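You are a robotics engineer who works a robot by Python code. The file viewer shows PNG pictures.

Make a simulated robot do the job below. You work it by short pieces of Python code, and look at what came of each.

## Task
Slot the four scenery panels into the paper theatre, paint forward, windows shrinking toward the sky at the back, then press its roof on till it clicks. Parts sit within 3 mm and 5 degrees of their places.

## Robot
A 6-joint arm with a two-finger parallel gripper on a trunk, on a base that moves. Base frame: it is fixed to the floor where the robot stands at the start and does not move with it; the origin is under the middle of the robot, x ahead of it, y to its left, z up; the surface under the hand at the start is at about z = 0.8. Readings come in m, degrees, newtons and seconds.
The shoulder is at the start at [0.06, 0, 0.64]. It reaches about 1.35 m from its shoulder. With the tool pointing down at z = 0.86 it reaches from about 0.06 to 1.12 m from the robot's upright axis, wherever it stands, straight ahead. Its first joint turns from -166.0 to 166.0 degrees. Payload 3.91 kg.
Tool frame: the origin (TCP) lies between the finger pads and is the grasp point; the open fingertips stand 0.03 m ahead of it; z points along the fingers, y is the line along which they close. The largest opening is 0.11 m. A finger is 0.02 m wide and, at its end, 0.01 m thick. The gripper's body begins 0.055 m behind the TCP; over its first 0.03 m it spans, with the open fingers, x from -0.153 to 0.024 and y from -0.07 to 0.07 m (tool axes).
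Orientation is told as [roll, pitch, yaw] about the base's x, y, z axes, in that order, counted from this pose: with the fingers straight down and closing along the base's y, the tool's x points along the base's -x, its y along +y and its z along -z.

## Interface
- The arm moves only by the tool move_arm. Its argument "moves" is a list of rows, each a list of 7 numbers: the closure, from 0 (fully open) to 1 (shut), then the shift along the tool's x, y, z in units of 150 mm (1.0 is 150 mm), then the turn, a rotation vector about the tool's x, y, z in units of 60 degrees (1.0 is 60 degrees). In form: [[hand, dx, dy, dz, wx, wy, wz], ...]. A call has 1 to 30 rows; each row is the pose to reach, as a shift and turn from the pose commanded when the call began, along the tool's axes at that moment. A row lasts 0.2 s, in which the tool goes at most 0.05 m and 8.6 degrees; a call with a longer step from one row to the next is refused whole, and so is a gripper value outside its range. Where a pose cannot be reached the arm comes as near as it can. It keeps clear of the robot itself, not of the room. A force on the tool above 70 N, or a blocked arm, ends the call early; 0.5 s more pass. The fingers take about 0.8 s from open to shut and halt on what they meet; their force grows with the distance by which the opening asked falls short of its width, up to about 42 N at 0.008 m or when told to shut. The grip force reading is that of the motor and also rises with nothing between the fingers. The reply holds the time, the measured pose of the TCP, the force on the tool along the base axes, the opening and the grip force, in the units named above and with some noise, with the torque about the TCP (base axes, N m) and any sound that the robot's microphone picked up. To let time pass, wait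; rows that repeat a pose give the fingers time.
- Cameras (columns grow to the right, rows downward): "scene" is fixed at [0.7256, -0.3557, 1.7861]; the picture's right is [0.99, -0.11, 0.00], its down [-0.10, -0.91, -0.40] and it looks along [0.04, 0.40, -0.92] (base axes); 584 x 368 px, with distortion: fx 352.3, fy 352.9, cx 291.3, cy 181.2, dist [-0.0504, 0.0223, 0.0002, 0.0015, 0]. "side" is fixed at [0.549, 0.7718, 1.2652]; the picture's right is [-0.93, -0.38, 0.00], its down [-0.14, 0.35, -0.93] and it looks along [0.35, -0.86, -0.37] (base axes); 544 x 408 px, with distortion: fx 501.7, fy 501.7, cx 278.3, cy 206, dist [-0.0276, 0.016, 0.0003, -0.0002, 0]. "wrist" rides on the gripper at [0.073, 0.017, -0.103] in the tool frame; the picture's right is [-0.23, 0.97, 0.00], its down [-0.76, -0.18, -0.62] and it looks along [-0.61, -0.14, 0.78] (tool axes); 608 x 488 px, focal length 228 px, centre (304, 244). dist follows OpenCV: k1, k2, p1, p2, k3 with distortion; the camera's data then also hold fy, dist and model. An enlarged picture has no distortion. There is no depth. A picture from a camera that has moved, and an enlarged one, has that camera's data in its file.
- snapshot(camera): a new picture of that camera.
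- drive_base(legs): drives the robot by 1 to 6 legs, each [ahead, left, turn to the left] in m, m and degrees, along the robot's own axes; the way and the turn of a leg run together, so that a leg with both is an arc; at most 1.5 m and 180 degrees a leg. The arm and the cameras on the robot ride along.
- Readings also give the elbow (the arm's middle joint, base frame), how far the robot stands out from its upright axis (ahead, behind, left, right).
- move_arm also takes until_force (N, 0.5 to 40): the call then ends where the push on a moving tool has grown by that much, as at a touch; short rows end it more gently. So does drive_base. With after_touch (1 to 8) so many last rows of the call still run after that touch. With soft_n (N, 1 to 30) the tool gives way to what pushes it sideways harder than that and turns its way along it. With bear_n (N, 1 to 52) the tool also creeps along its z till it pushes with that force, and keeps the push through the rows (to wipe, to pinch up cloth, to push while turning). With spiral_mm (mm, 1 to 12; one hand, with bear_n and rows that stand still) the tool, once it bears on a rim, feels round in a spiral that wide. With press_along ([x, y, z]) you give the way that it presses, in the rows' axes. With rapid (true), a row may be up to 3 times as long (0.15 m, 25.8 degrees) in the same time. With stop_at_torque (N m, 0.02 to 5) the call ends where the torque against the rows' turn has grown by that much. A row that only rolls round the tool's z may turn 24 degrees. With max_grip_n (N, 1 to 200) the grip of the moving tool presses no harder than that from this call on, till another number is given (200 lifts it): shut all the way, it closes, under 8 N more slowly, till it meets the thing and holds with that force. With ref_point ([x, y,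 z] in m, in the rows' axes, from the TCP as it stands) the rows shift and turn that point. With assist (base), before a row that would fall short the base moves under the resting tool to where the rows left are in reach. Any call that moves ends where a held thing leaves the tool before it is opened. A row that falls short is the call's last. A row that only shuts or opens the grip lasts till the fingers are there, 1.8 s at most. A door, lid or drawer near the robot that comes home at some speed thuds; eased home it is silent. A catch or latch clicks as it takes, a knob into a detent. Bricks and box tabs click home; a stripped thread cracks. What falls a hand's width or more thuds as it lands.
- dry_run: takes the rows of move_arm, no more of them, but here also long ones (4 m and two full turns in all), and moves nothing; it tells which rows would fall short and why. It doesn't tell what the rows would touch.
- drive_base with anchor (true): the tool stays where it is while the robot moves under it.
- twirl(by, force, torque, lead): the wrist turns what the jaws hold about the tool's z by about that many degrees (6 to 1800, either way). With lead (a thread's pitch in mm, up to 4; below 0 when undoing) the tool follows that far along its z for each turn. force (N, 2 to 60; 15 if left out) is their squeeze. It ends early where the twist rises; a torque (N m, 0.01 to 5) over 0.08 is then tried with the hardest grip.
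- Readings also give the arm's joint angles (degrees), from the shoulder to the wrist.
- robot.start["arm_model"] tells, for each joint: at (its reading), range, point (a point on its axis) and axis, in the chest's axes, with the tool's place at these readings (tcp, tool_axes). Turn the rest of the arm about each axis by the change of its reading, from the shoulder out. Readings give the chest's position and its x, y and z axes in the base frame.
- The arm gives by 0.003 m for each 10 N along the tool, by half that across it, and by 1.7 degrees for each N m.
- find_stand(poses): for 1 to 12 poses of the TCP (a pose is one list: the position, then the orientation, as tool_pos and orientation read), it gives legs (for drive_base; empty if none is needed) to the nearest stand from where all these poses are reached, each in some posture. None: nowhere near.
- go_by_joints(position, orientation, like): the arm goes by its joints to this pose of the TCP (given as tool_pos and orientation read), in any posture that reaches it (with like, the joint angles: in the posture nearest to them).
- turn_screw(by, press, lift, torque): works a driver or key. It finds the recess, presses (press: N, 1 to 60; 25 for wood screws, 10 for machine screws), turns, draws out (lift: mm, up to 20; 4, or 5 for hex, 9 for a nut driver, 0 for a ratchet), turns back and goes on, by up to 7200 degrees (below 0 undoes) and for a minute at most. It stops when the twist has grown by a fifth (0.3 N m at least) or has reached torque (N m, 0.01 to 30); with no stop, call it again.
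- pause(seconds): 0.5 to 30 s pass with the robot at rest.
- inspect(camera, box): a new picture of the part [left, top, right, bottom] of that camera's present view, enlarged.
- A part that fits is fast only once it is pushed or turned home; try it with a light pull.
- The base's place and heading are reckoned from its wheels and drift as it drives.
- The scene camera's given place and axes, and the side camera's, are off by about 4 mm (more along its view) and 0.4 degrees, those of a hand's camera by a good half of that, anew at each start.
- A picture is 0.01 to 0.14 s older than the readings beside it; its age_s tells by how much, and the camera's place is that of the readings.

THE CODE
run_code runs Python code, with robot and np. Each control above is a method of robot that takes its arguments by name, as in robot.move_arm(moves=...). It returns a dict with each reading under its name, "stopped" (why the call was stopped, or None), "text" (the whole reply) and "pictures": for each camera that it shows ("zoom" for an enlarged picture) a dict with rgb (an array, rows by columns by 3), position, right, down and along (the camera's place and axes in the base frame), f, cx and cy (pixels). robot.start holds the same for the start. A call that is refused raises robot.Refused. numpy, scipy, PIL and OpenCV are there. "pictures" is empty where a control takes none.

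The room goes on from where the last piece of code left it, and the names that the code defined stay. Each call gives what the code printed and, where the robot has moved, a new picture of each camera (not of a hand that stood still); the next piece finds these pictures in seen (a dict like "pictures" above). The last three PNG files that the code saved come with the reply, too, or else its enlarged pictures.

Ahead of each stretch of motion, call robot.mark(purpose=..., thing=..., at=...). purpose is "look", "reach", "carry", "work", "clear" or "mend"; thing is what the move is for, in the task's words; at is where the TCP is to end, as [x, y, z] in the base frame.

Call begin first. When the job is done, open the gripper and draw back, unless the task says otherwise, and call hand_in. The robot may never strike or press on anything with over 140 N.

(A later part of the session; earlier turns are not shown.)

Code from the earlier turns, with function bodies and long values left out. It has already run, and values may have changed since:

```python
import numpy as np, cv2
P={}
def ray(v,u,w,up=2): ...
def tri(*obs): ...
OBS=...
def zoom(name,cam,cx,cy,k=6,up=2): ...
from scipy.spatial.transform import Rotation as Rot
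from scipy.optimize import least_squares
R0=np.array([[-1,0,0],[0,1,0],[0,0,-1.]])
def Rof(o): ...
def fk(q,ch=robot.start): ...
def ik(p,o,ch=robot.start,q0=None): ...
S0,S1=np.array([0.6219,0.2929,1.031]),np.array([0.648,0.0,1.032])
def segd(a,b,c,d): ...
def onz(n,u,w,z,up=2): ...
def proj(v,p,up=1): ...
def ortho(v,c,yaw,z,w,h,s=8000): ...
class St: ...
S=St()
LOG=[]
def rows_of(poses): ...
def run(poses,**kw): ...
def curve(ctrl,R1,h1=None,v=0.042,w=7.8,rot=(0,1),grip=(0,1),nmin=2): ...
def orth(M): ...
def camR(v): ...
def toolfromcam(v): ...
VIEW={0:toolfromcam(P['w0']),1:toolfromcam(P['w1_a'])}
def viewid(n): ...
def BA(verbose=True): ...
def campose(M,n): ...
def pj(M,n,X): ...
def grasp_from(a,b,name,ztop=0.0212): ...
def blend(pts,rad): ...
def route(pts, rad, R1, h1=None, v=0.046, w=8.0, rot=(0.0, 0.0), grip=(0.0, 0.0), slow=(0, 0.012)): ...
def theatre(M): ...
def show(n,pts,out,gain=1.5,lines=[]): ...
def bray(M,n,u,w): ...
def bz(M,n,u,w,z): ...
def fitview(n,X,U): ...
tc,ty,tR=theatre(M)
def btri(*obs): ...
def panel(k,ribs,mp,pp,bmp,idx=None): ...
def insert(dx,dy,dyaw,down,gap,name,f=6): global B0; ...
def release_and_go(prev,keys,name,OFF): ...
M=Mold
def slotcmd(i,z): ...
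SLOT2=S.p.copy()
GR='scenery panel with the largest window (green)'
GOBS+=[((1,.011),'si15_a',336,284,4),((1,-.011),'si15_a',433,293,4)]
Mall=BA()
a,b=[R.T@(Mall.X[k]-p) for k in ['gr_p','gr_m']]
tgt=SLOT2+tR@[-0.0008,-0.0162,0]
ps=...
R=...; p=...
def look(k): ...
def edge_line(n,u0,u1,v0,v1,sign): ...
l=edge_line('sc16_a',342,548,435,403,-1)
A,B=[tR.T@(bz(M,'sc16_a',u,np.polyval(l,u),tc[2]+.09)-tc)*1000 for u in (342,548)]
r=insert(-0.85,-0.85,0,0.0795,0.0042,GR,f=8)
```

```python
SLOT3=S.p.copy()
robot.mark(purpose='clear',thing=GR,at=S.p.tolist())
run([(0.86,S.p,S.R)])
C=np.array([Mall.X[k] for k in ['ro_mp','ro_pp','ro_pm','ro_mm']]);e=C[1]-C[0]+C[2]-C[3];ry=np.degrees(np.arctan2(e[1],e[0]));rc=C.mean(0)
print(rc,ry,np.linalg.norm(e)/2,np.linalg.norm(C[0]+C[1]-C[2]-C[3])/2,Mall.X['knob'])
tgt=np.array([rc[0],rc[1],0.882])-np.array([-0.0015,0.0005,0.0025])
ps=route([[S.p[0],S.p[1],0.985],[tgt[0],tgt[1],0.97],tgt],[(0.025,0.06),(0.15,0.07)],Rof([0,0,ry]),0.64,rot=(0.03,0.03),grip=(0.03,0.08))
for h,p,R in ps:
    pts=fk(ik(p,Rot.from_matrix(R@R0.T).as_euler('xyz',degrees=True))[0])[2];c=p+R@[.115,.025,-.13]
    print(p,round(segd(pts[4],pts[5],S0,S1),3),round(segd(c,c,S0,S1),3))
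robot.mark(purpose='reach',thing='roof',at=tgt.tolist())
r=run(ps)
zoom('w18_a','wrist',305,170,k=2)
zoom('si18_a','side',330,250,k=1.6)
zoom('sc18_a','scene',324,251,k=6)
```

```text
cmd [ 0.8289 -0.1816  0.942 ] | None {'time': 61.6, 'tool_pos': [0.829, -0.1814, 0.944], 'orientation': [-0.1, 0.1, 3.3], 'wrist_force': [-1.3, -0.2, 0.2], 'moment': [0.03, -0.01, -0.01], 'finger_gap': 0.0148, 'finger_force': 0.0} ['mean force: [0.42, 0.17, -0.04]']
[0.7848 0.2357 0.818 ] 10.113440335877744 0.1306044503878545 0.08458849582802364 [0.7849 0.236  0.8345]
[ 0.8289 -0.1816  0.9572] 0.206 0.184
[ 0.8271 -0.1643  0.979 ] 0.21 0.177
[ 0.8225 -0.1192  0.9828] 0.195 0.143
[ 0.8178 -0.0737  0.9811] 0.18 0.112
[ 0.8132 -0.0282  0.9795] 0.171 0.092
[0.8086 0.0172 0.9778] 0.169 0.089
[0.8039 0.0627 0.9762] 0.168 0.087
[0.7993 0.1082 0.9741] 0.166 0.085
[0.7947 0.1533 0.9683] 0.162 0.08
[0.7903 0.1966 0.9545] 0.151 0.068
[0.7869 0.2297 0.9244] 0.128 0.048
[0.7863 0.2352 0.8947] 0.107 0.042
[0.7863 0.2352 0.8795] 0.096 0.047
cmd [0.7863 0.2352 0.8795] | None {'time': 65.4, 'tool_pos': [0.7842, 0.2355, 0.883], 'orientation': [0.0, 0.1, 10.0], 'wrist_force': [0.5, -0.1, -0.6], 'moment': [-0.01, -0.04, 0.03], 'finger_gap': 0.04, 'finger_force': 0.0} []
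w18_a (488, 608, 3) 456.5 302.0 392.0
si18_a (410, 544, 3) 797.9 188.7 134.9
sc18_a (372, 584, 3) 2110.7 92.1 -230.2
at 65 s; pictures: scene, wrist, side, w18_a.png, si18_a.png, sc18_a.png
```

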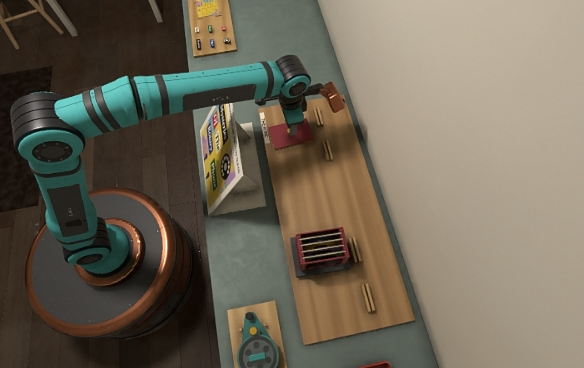

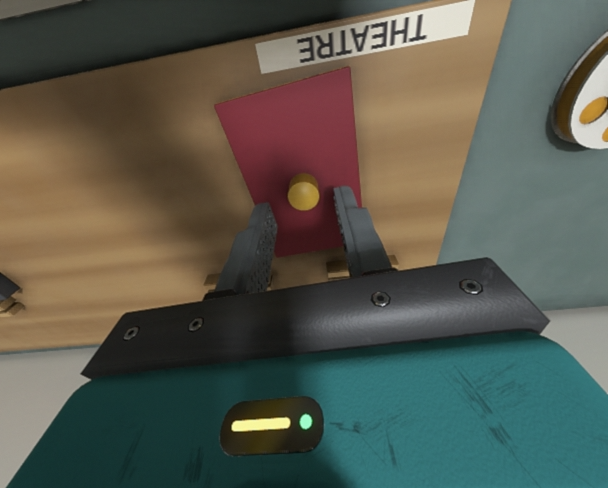

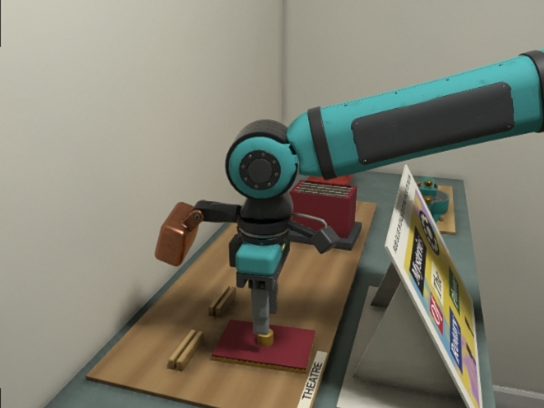

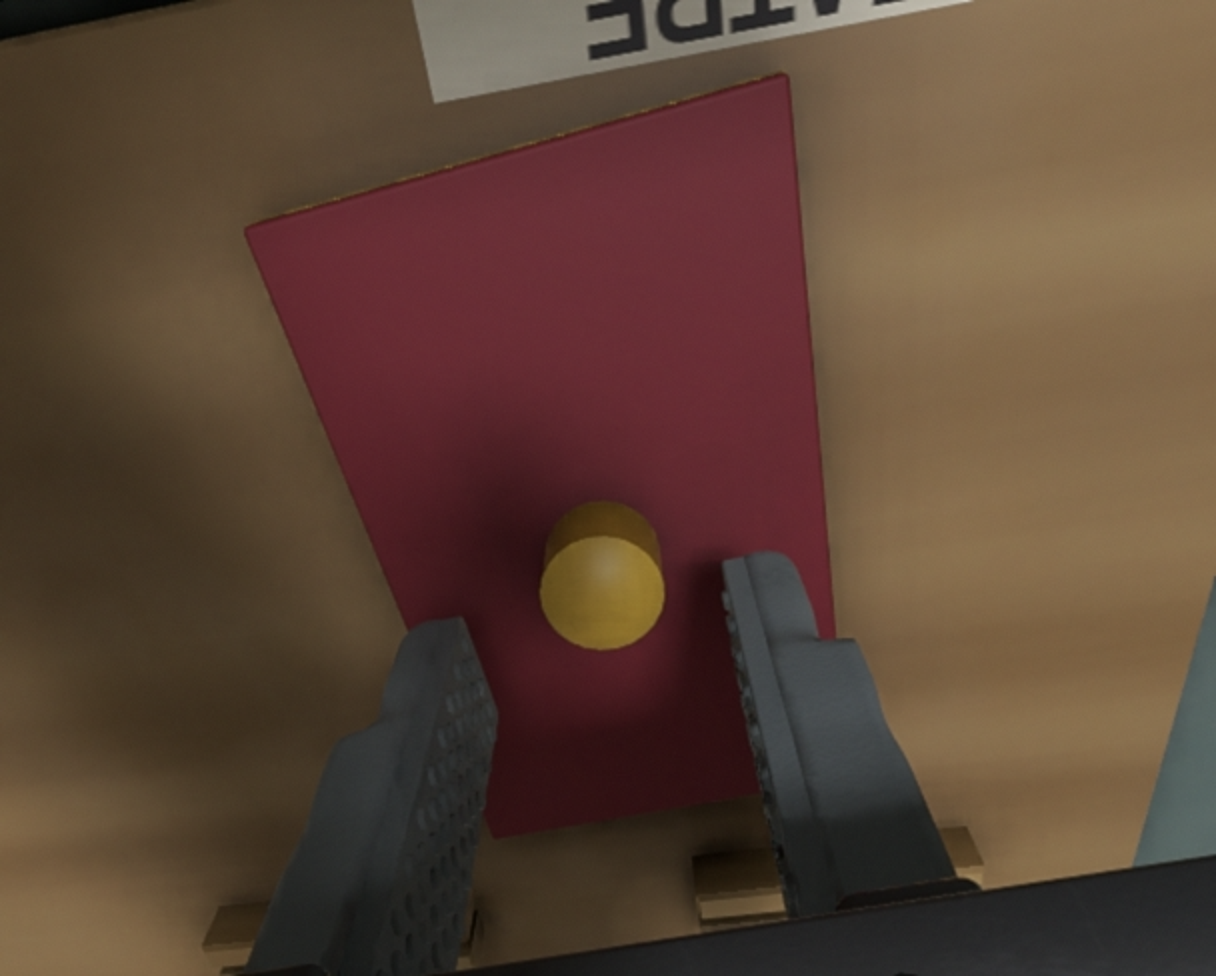

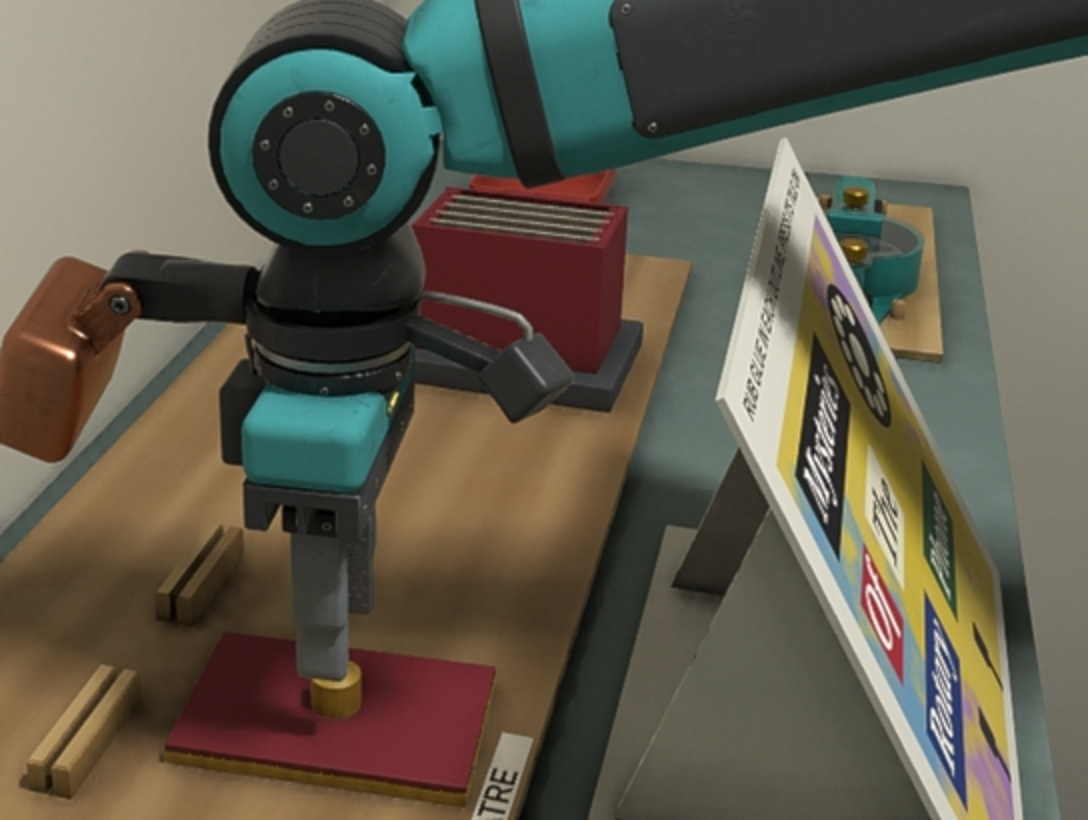

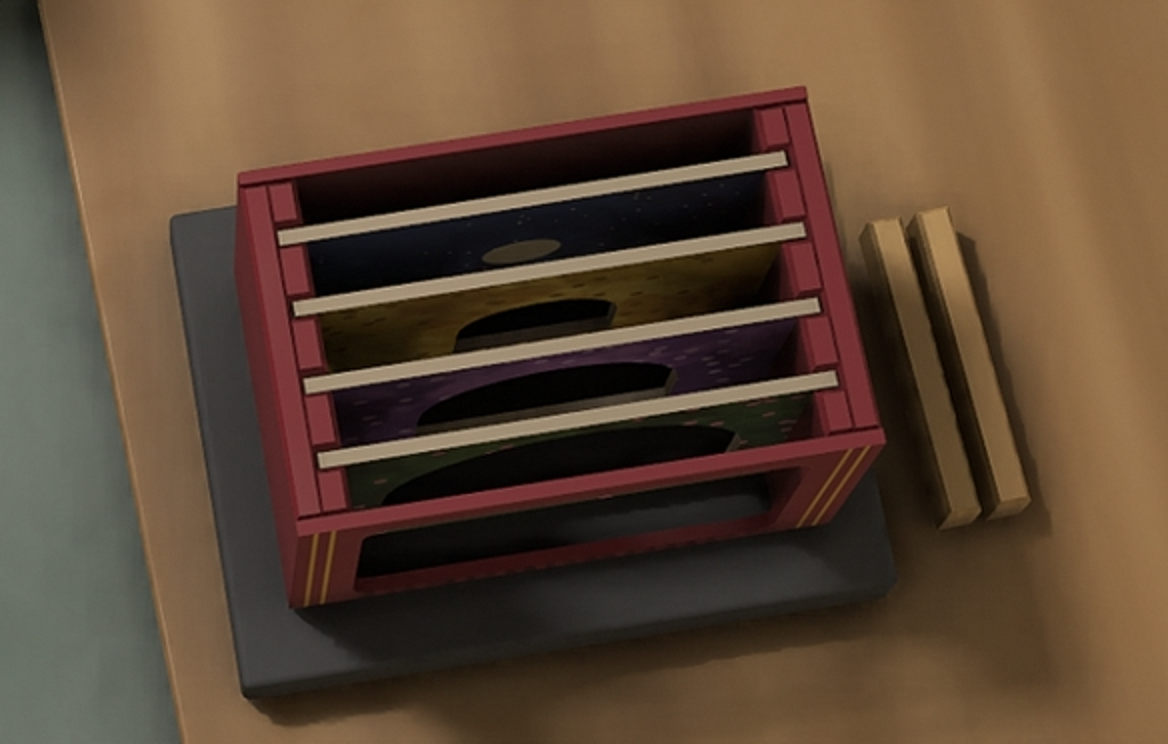

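```python
VIEW[18]=toolfromcam(P['w18_a'])
OBS['ro_mm'].append(('w18_a',246,232));OBS['ro_mp'].append(('w18_a',788,76));OBS['ro_pm'].append(('w18_a',493,838));OBS['knob'].append(('w18_a',602,594))
OBS['lab_pm']=[('w18_a',435,103),('sc_ro',330,477),('si_ro',1037,463)]
GOBS+=[((1,-.02),'w18_a',462,618,4),((1,.02),'w18_a',723,561,4)]
Mall=BA()
p,R=Mall.T[18];C=np.array([R.T@(Mall.X[k]-p) for k in ['ro_mp','ro_pp','ro_pm','ro_mm']]);c=C.mean(0);e=C[0]-C[1]+C[3]-C[2];ang=np.arctan2(e[1],e[0])
print(C,c,np.degrees(ang),R.T@(Mall.X['knob']-p))
assert np.abs(c[:2]).max()<0.004 and 0.06<c[2]<0.068
tgt=S.p+S.R@(c-[0,0,0.0318]);Rn=S.R@Rot.from_rotvec([0,0,ang]).as_matrix()
robot.mark(purpose='reach',thing='roof',at=tgt.tolist())
ps=curve([tgt+[0,0,.025],tgt+[0,0,.015],tgt],Rn,0.71,v=0.018,rot=(0,.6))+[(0.82,tgt,Rn),(1.0,tgt,Rn)]
r=run(ps,max_grip_n=200)
zoom('w19_a','wrist',305,170,k=2)
zoom('si19_a','side',264,340,k=4.5)
```

```text
cost 33.90250395937473 174
[[ 1.51  4.55 -6.88  0.32 -0.15 -0.18]
 [ 0.53  3.28 -0.74 -0.01 -0.04 -0.16]
 [-0.66  0.21  2.18  0.03 -0.06 -0.15]
 [ 0.06  0.62  0.05  0.02 -0.03  0.05]
 [ 0.86 -0.68  0.07  0.05  0.01 -0.09]
 [ 0.21 -0.29 -0.25 -0.05 -0.    0.01]
 [-0.11 -0.16 -0.04  0.06  0.02 -0.05]
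 [-0.18 -0.24 -0.58 -0.03  0.03  0.06]
 [-0.12  0.83  0.29 -0.01  0.   -0.08]
 [-0.69  0.32  0.79 -0.01 -0.01  0.06]] [ 0.0236  0.0252  0.046  -0.0651  0.0095  0.0291  0.0009]
[('ro_mm', 'w12', [0.2, 3.2]), ((1, -0.055), 'w0_L', [4.4, -0.5])]
[[ 0.0643  0.0419  0.0647]
 [-0.0661  0.042   0.0638]
 [-0.0663 -0.0427  0.064 ]
 [ 0.0642 -0.0427  0.0643]] [-0.001  -0.0004  0.0642] -0.024428387596710427 [-0.0009 -0.0003  0.0478]
cmd [0.7873 0.235  0.8471] | None {'time': 67.4, 'tool_pos': [0.7868, 0.2353, 0.8504], 'orientation': [0.0, 0.3, 10.0], 'wrist_force': [-0.7, 0.7, 0.4], 'moment': [0.0, -0.02, 0.01], 'finger_gap': 0.0201, 'finger_force': 41.8} ['mean force: [-0.32, -0.51, 0.67]']
w19_a (488, 608, 3) 456.5 302.0 392.0
si19_a (410, 544, 3) 2244.5 333.7 -394.2
at 67 s; pictures: scene, wrist, side, w19_a.png, si19_a.png
```

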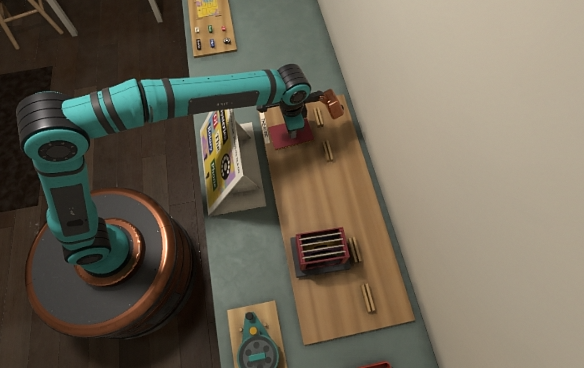

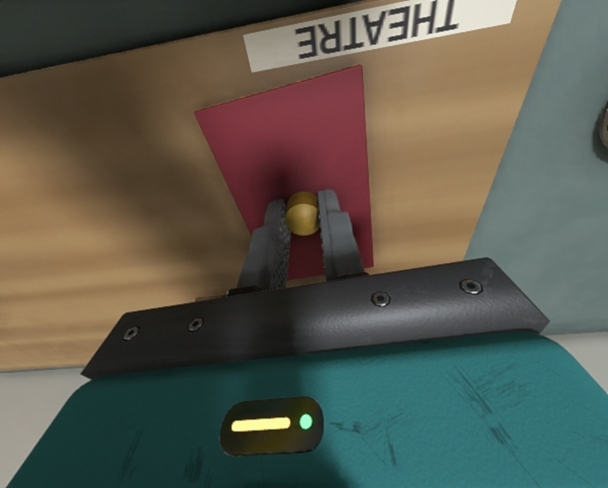

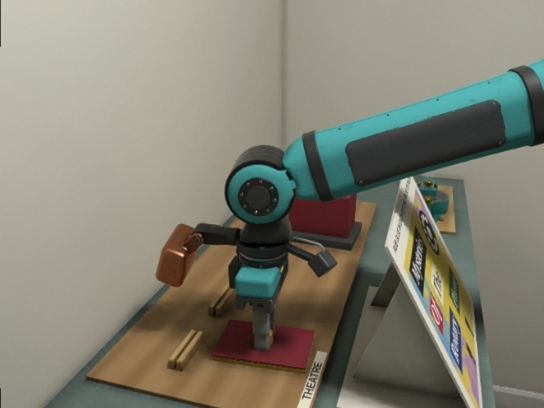

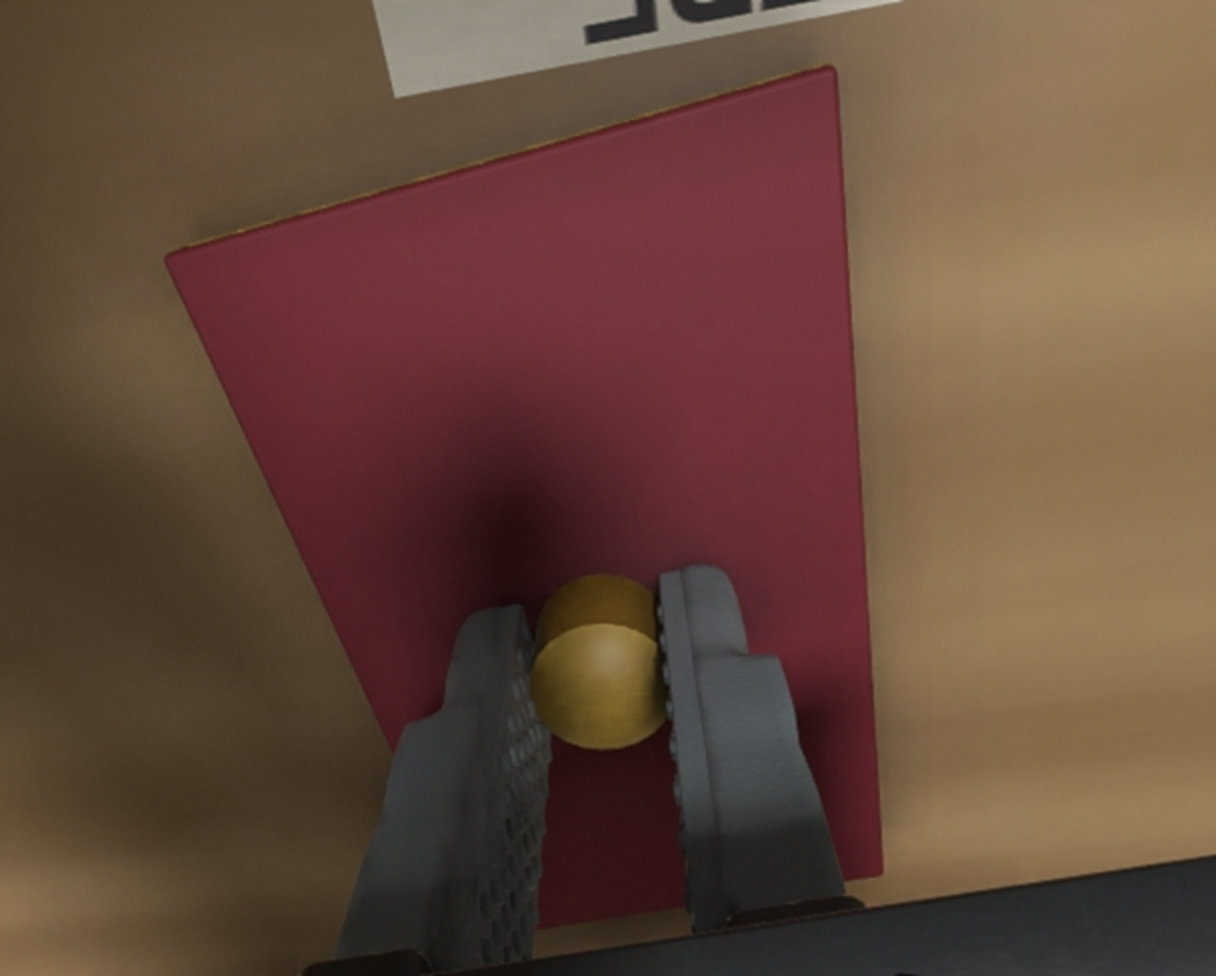

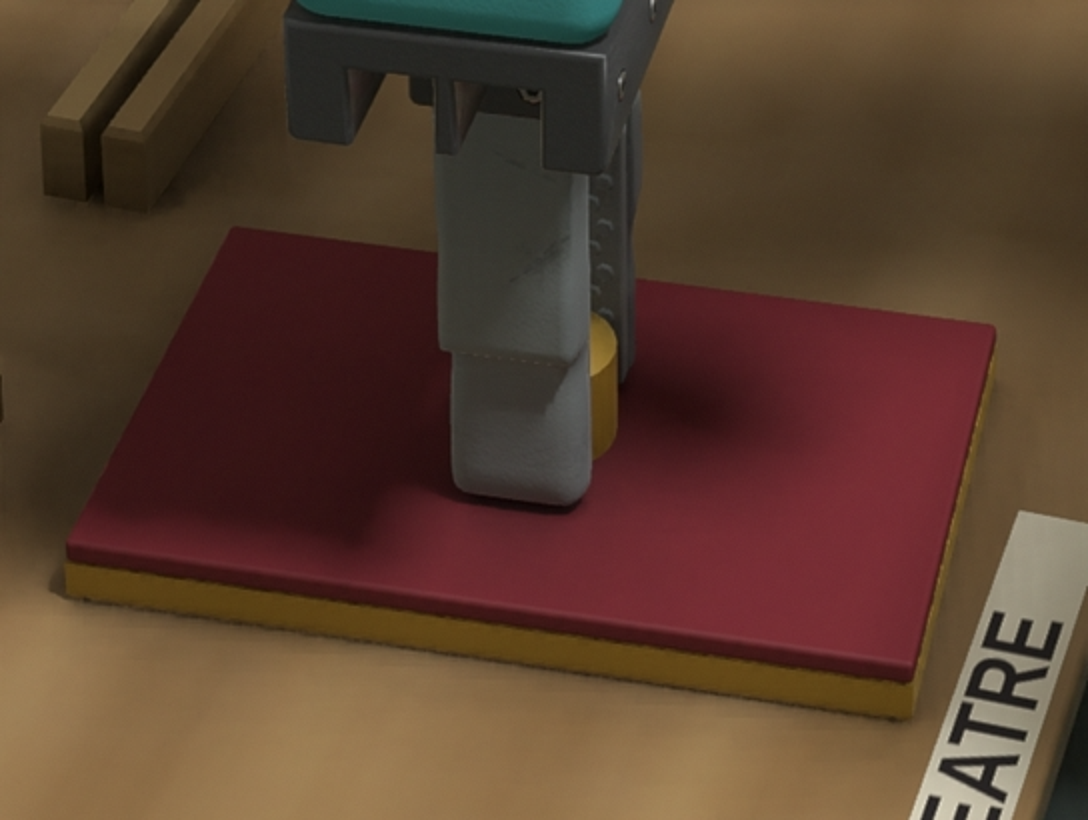

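```python
tgt=np.array([0.8281,-0.1574,0.9575])
ps=route([[S.p[0]+.005,S.p[1],0.99],[tgt[0],tgt[1],0.99],tgt],[(0.11,0.15),(0.06,0.028)],Rof([0,0,3.3]),rot=(0.04,0.03),slow=(0.015,0.025))
robot.mark(purpose='carry',thing='roof',at=tgt.tolist())
r=run(ps)
def lookr(k):
    zoom(f'w{k}_b','wrist',285,165,k=2);show(f'w{k}_b',[],f'w{k}_b.png',1.5)
    zoom(f'si{k}_a','side',322,208,k=6);show(f'si{k}_a',[],f'si{k}_a.png',1.7)
    zoom(f'sc{k}_a','scene',324,251,k=6);show(f'sc{k}_a',[],f'sc{k}_a.png',1.7)
lookr(20)
```

```text
cmd [ 0.8281 -0.1574  0.9575] | None {'time': 71.5, 'tool_pos': [0.827, -0.1552, 0.9624], 'orientation': [0.1, 0.2, 3.5], 'wrist_force': [0.3, 0.2, -0.2], 'moment': [-0.05, -0.03, -0.01], 'finger_gap': 0.0201, 'finger_force': 41.5} []
w20_b (488, 608, 3) 456.5 342.0 402.0
si20_a (410, 544, 3) 2994.5 13.7 192.9
sc20_a (372, 584, 3) 2110.7 92.1 -230.2
at 72 s; pictures: scene, wrist, side, w20_b.png, si20_a.png, sc20_a.png
```

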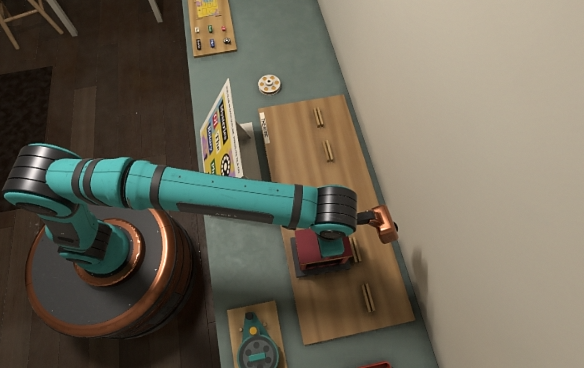

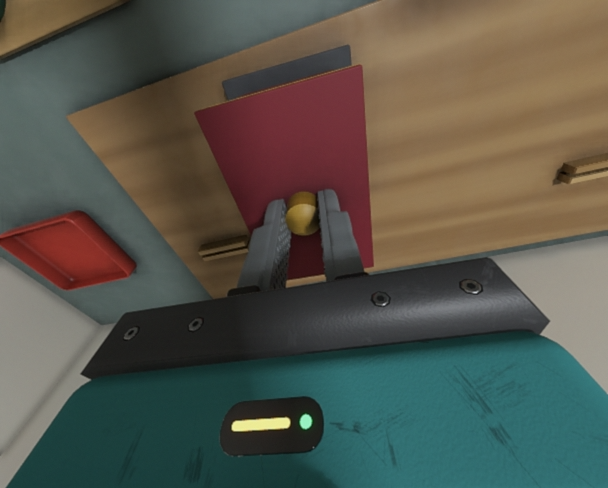

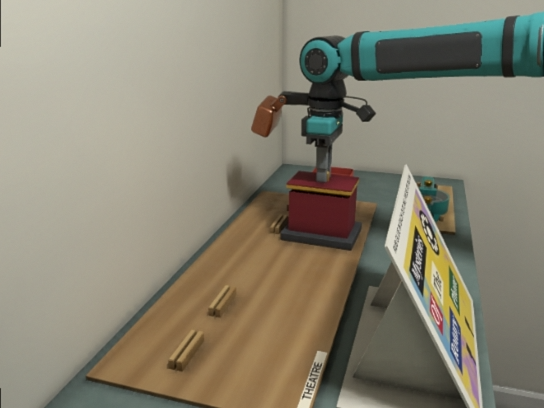

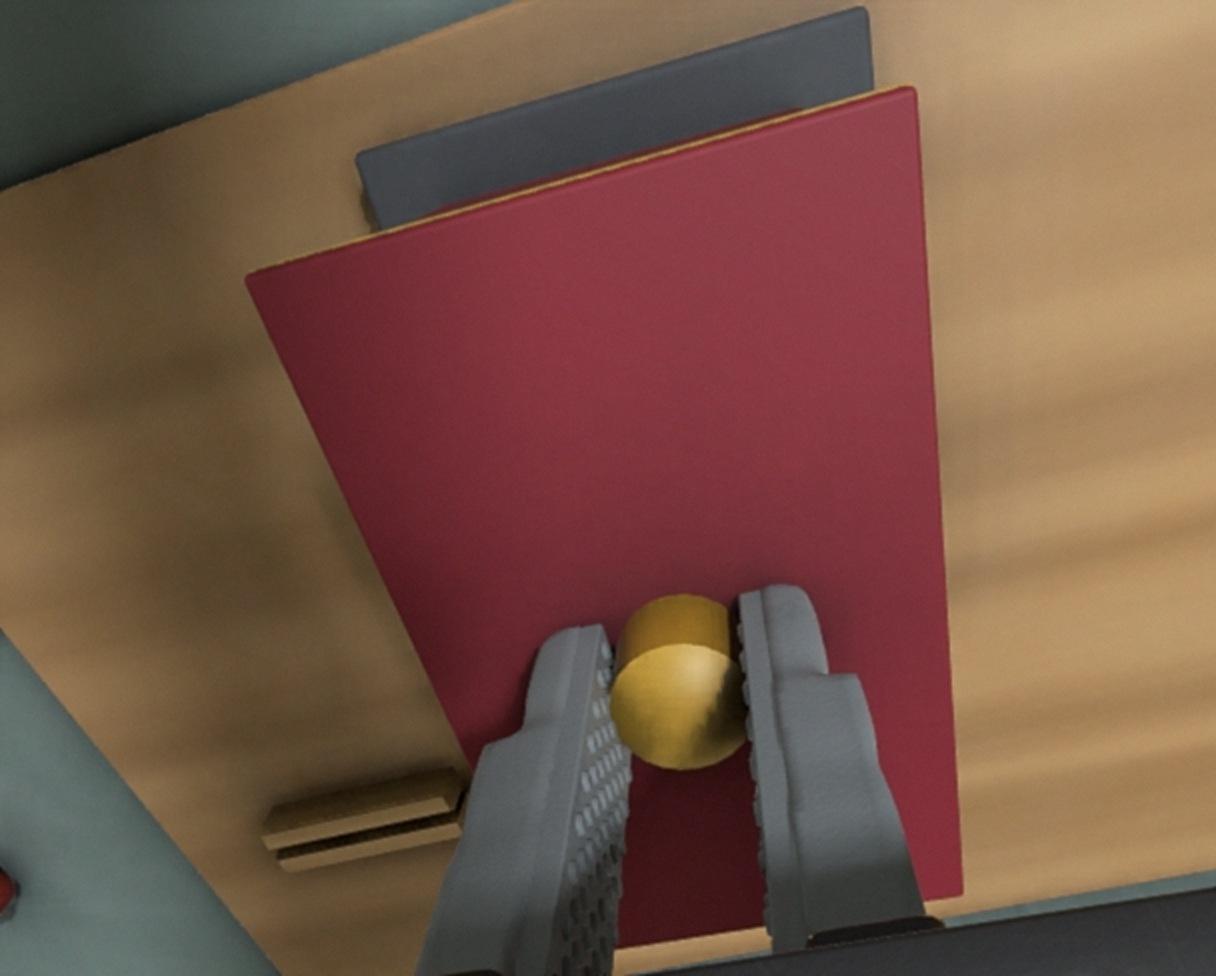

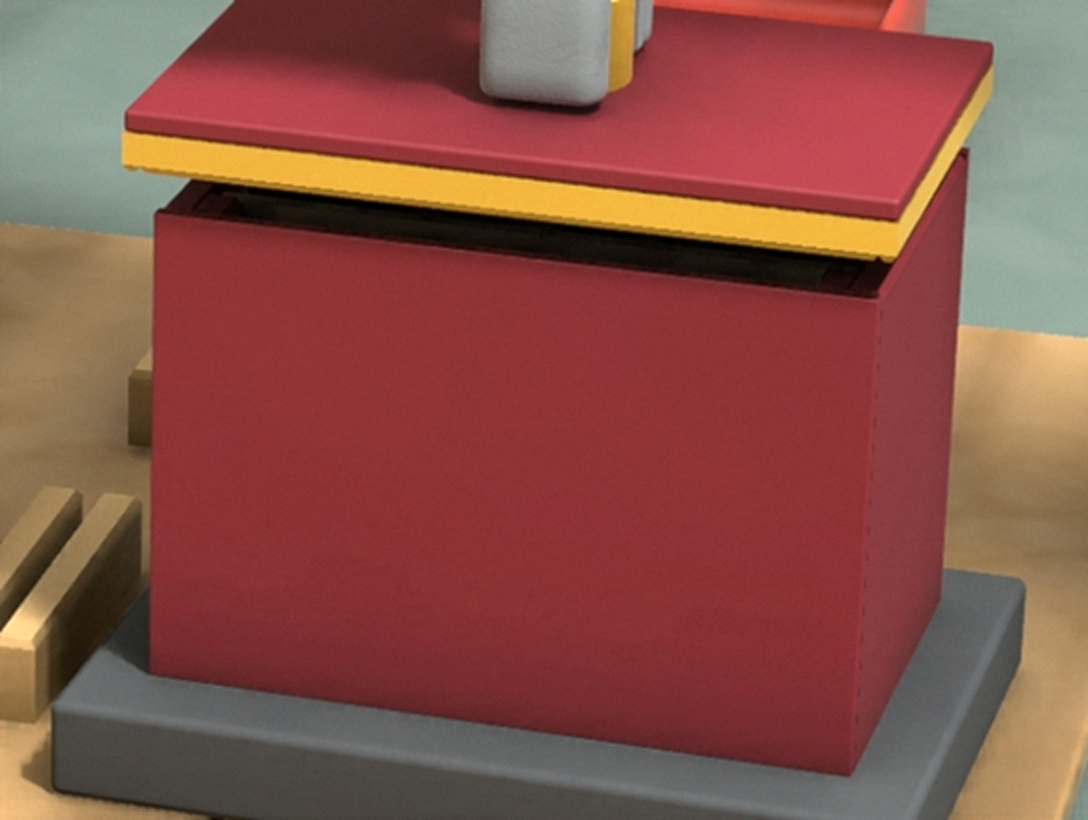

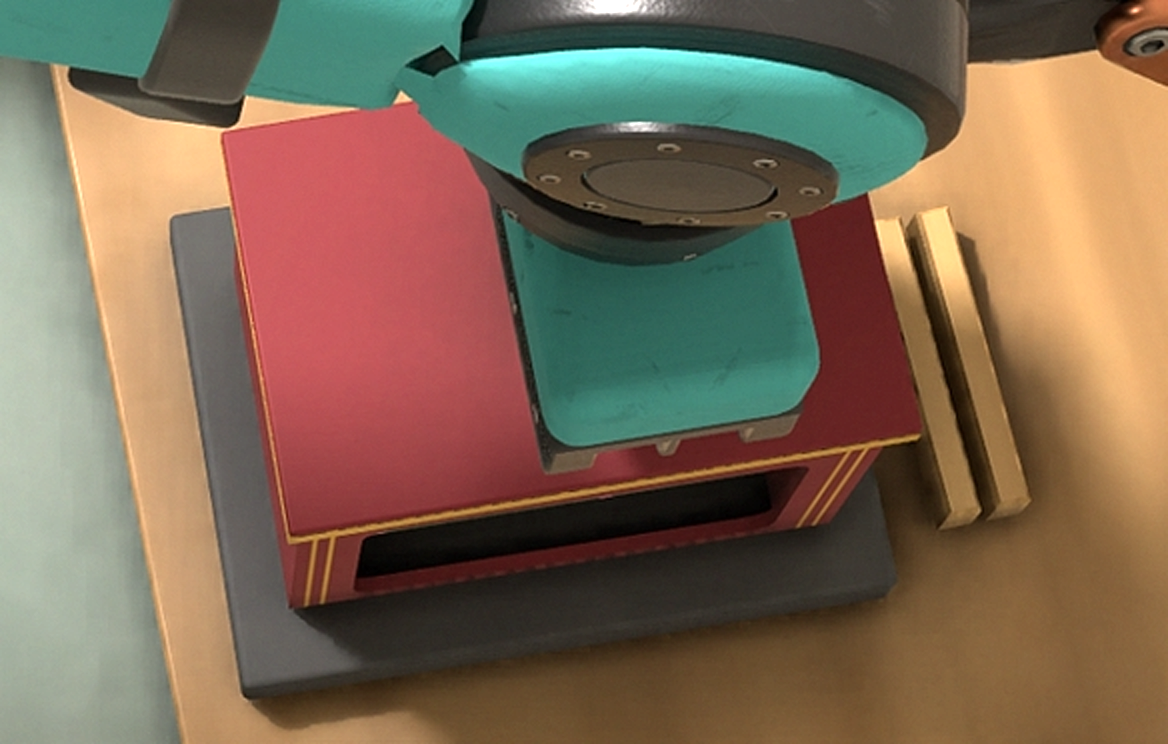

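```python
def rooffit(obs):
    def f(x):
        R=Rot.from_rotvec(np.radians(x[3:6])).as_matrix();r=[]
        for n,(sx,sy,lv),u in obs:
            ins=0.4 if lv==0 else 0
            q=R@[sx*(x[6]-ins),sy*(x[7]-ins),[0,-x[8],-x[9]][lv]]+x[:3];r+=list((pj(M,n,tc+tR@q/1000)-u)/1.2)
        return np.r_[r,x[3:5]/1.,(x[6]-65.7)/.5,(x[7]-42.7)/.5,(x[8]-3)/.5,(x[9]-9.5)/1]
    s=least_squares(f,[0,0,15,0,0,0,65.7,42.7,3,9.5]);print(s.x.round(2),s.cost,s.fun.round(1));return s.x
si,sc='si20_a','sc20_a'
x=rooffit([(si,(1,1,1),(122,130)),(si,(-1,1,1),(898,221)),(si,(-1,-1,1),(993,65)),(si,(1,1,2),(122,164)),(si,(-1,1,2),(897,257)),(si,(-1,-1,0),(992,43)),
(sc,(-1,-1,2),(288,543)),(sc,(1,-1,2),(919,439)),(sc,(-1,1,0),(223,132)),(sc,(-1,-1,0),(291,533)),(sc,(1,-1,0),(921,431))])
for n,o in [('mp',[('sc18_a',239,173),(si,877,300)]),('pp',[('sc18_a',806,86),(si,156,213)]),('mm',[('sc18_a',298,535),(si,968,150)])]:
    print(n,(tR.T@(btri(*o)[0]-tc)*1000).round(2))
```

```text
[ 0.62  0.86 19.25  0.42 -0.1   0.23 65.65 42.48  3.65  9.65] 6.668520323340439 [ 0.1  0.1  0.2  0.3  0.3 -1.  -0.3 -0.1 -0.9 -0.5  0.   1.   0.1  0.7 -1.4  1.2 -0.3  0.1 -0.2 -0.1  1.1 -1.6  0.4 -0.1 -0.1 -0.4  1.3  0.2]
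mp [-61.74  38.68   0.18]
pp [61.69 38.58  0.05]
mm [-62.   -38.7    0.03]
at 72 s; pictures: none, as the robot has not moved
```

```python
B0=S.p+tR@[-0.00075,-0.00085,0];Rn=Rot.from_euler('xz',[-0.25,-0.2],degrees=True).as_matrix()@S.R
robot.mark(purpose='carry',thing='roof',at=(B0+[0,0,-0.0157]).tolist())
r=run([(1,B0+[0,0,-d],Rn) for d in (0.003,0.0065,0.009,0.011,0.013,0.015,0.0165)],until_force=8)
print(r['text'])
lookr(21)
```

```text
cmd [ 0.8274 -0.1583  0.941 ] | None {'time': 73.1, 'tool_pos': [0.8273, -0.1576, 0.9466], 'orientation': [-0.1, 0.3, 3.1], 'wrist_force': [5.4, -1.3, 5.2], 'moment': [0.13, 0.03, -0.01], 'finger_gap': 0.0201, 'finger_force': 42.2} []
time: 73.1
tool_pos: [0.8273, -0.1576, 0.9466]
orientation: [-0.1, 0.3, 3.1]
wrist_force: [5.4, -1.3, 5.2]
moment: [0.13, 0.03, -0.01]
finger_gap: 0.0201
finger_force: 42.2
joint angles: [11.6, 18.3, 0.0, 79.9, -0.2, 81.8, -14.6]
elbow: [0.2858, -0.0472, 1.1846]
joints allow a turn about the tool's z of: [180.0, -150.0]
robot x, y, heading: [0.0008, -0.0035, -0.0]
stands out: [0.984, 0.305, 0.305, 0.305]
chest position: [0.064, -0.0, 0.6401]
chest axes: [[1.0, 0.0, -0.0046], [0.0, 1.0, 0.0007], [0.0046, -0.0007, 1.0]]
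heard: snap
w21_b (488, 608, 3) 456.5 342.0 402.0
si21_a (410, 544, 3) 2994.5 13.7 192.9
sc21_a (372, 584, 3) 2110.7 92.1 -230.2
at 73 s; pictures: scene, wrist, side, w21_b.png, si21_a.png, sc21_a.png
```

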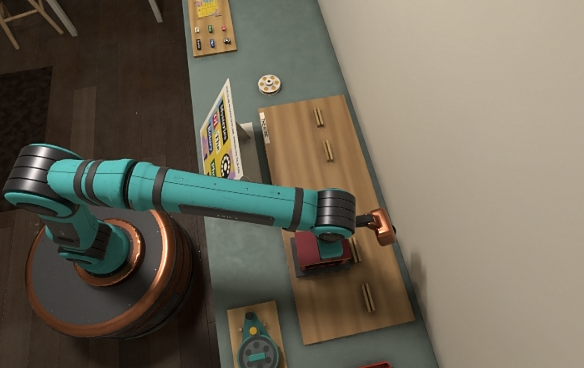

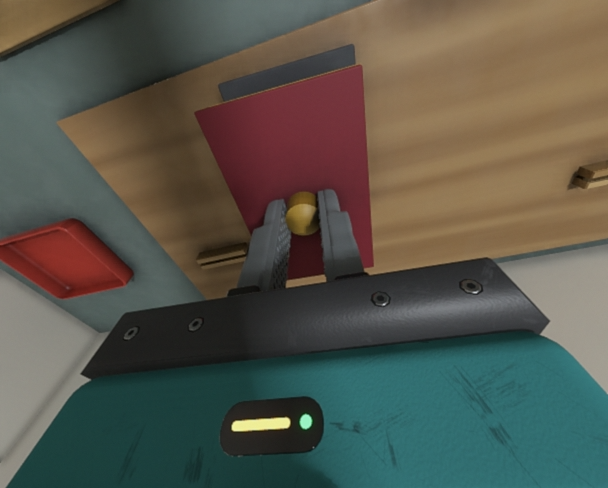

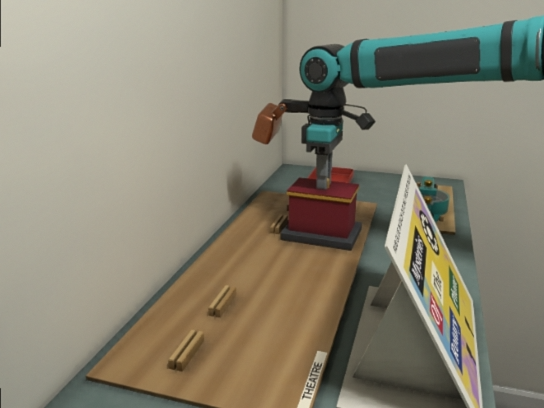

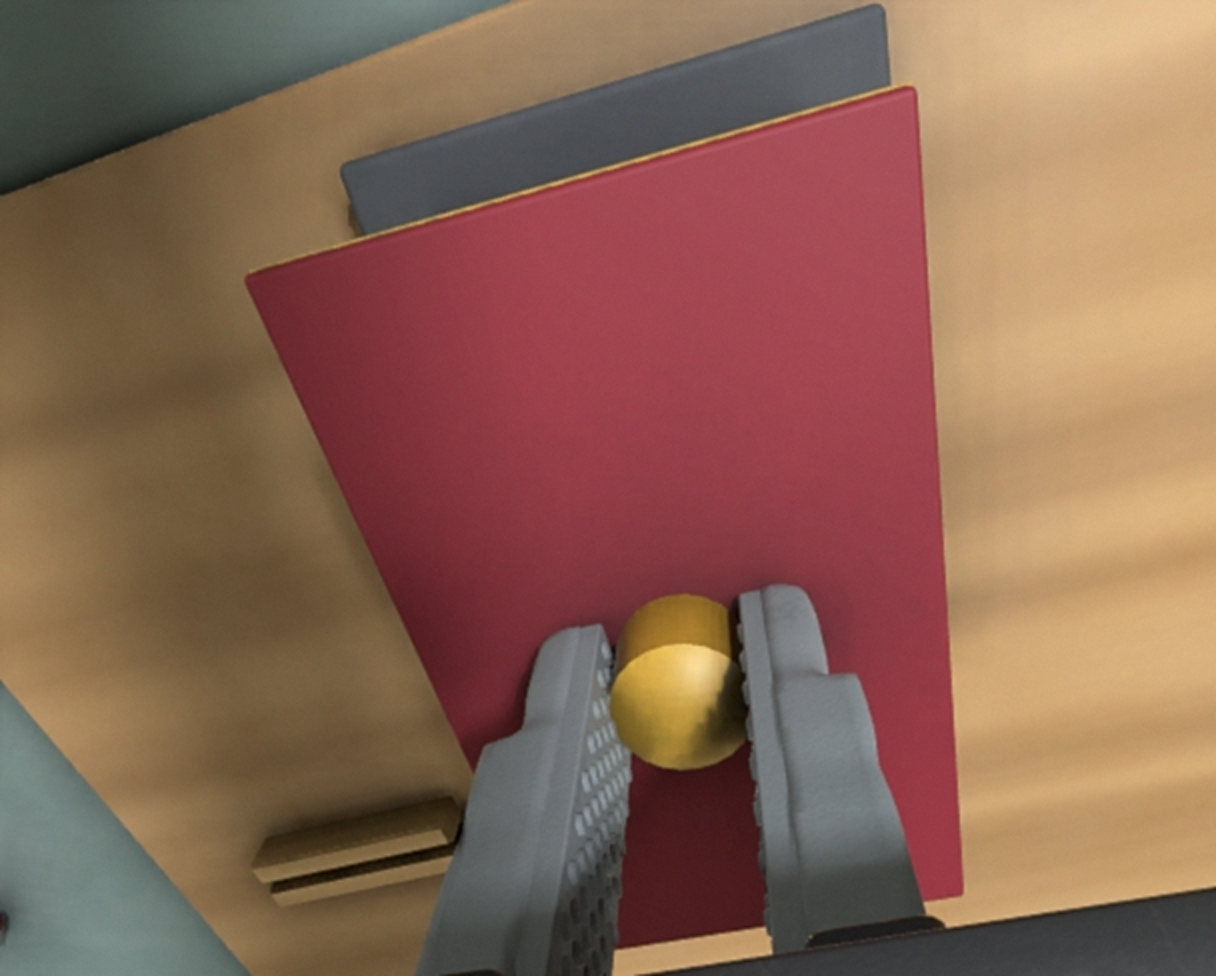

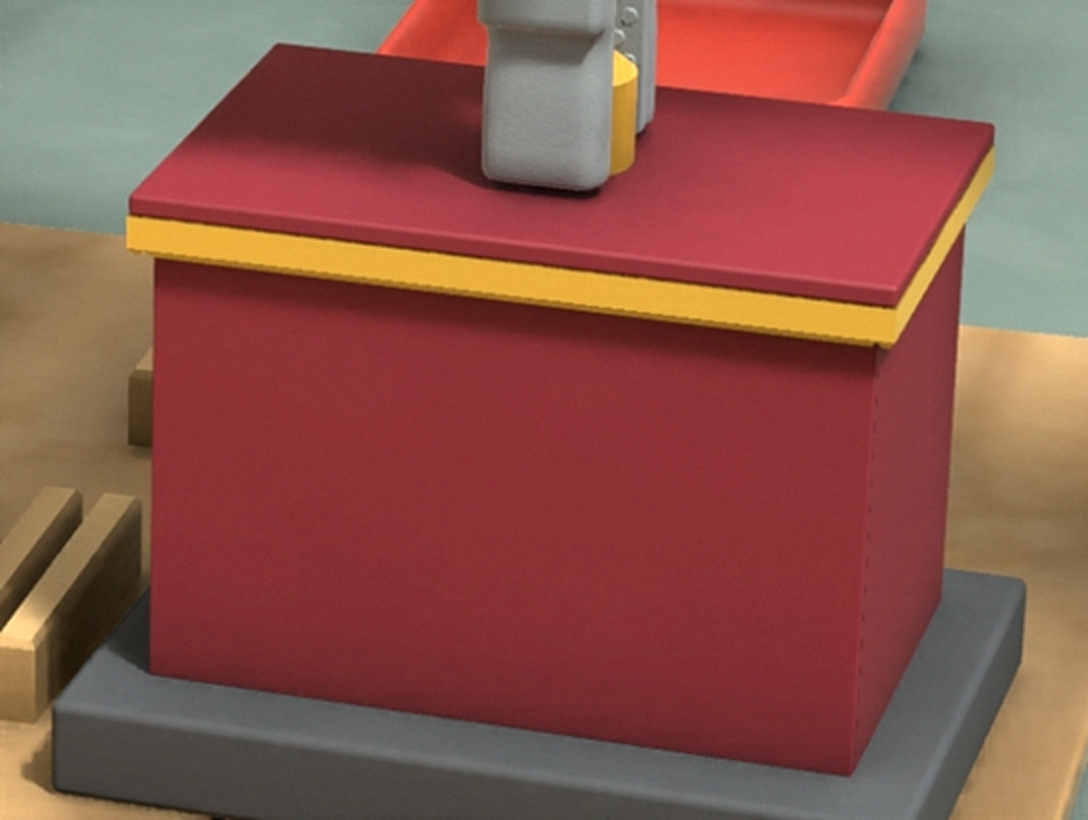

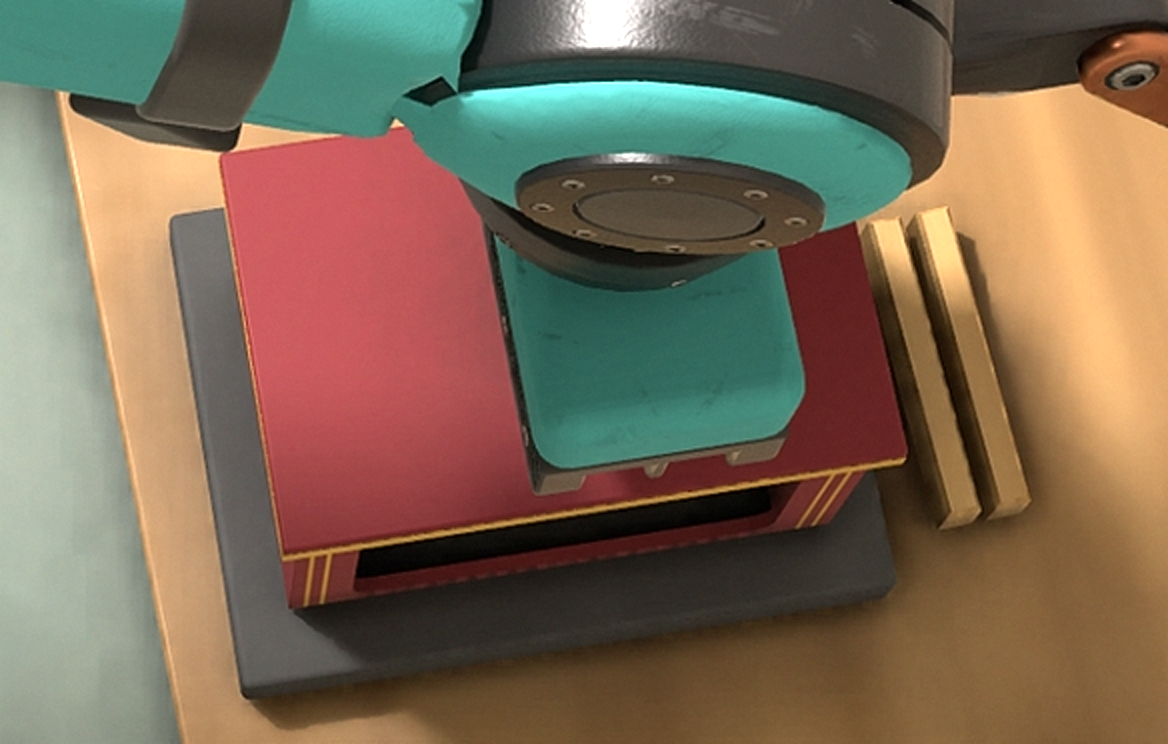

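```python
si,sc='si21_a','sc21_a'
x=rooffit([(si,(1,1,1),(127,215)),(si,(-1,1,1),(895,308)),(si,(-1,-1,1),(994,146)),(si,(1,1,2),(127,249)),(si,(-1,1,2),(894,344)),(si,(-1,-1,0),(993,124)),(si,(1,-1,0),(277,44)),
(sc,(-1,-1,2),(282,560)),(sc,(1,-1,2),(904,464)),(sc,(-1,1,0),(221,155)),(sc,(1,-1,0),(907,455))])
print([ (l['time'],[t for t in l['text'].split('\n') if 'heard' in t]) for l in LOG if 'heard' in l['text']])
tgt=S.p+[0.0006,0,0.0027]
robot.mark(purpose='work',thing='roof',at=tgt.tolist())
r=run([(1,(S.p+tgt)/2,S.R),(1,tgt,S.R),(1,tgt,S.R),(1,tgt,S.R)]);print(r['text'])
zoom('si22_a','side',322,208,k=6);show('si22_a',[],'si22_a.png',1.7)
```

```text
[-0.07 -0.31  4.05  0.18  0.09 -0.27 65.61 42.4   3.77  9.85] 5.541323665520225 [-0.2 -0.2  0.3  0.6  0.4 -1.1 -0.5 -0.3 -0.6 -0.2  0.   0.6 -0.3  0.4 -0.   0.7 -1.5  0.8  0.2  0.1  0.2 -1.1  0.2  0.1 -0.2 -0.6  1.5  0.4]
[(73.1, ['heard: snap'])]
cmd [ 0.828  -0.1583  0.9437] | None {'time': 74.0, 'tool_pos': [0.8273, -0.1576, 0.9466], 'orientation': [-0.1, 0.3, 3.1], 'wrist_force': [0.4, -1.6, 1.3], 'moment': [0.09, 0.02, 0.01], 'finger_gap': 0.0201, 'finger_force': 41.8} ['mean force: [0.39, -1.51, 1.68]']
time: 74.0
tool_pos: [0.8273, -0.1576, 0.9466]
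orientation: [-0.1, 0.3, 3.1]
wrist_force: [0.4, -1.6, 1.3]
mean force: [0.39, -1.51, 1.68]
moment: [0.09, 0.02, 0.01]
finger_gap: 0.0201
finger_force: 41.8
joint angles: [11.6, 18.3, 0.0, 79.8, -0.2, 81.8, -14.6]
elbow: [0.2858, -0.0472, 1.1846]
joints allow a turn about the tool's z of: [180.0, -150.0]
robot x, y, heading: [0.0007, -0.0035, -0.0]
stands out: [0.984, 0.305, 0.305, 0.305]
chest position: [0.0638, -0.0001, 0.6401]
chest axes: [[1.0, -0.0001, -0.0044], [0.0001, 1.0, 0.0009], [0.0044, -0.0009, 1.0]]
si22_a (410, 544, 3) 2994.5 13.7 192.9
at 74 s; pictures: scene, wrist, side, si22_a.png
```

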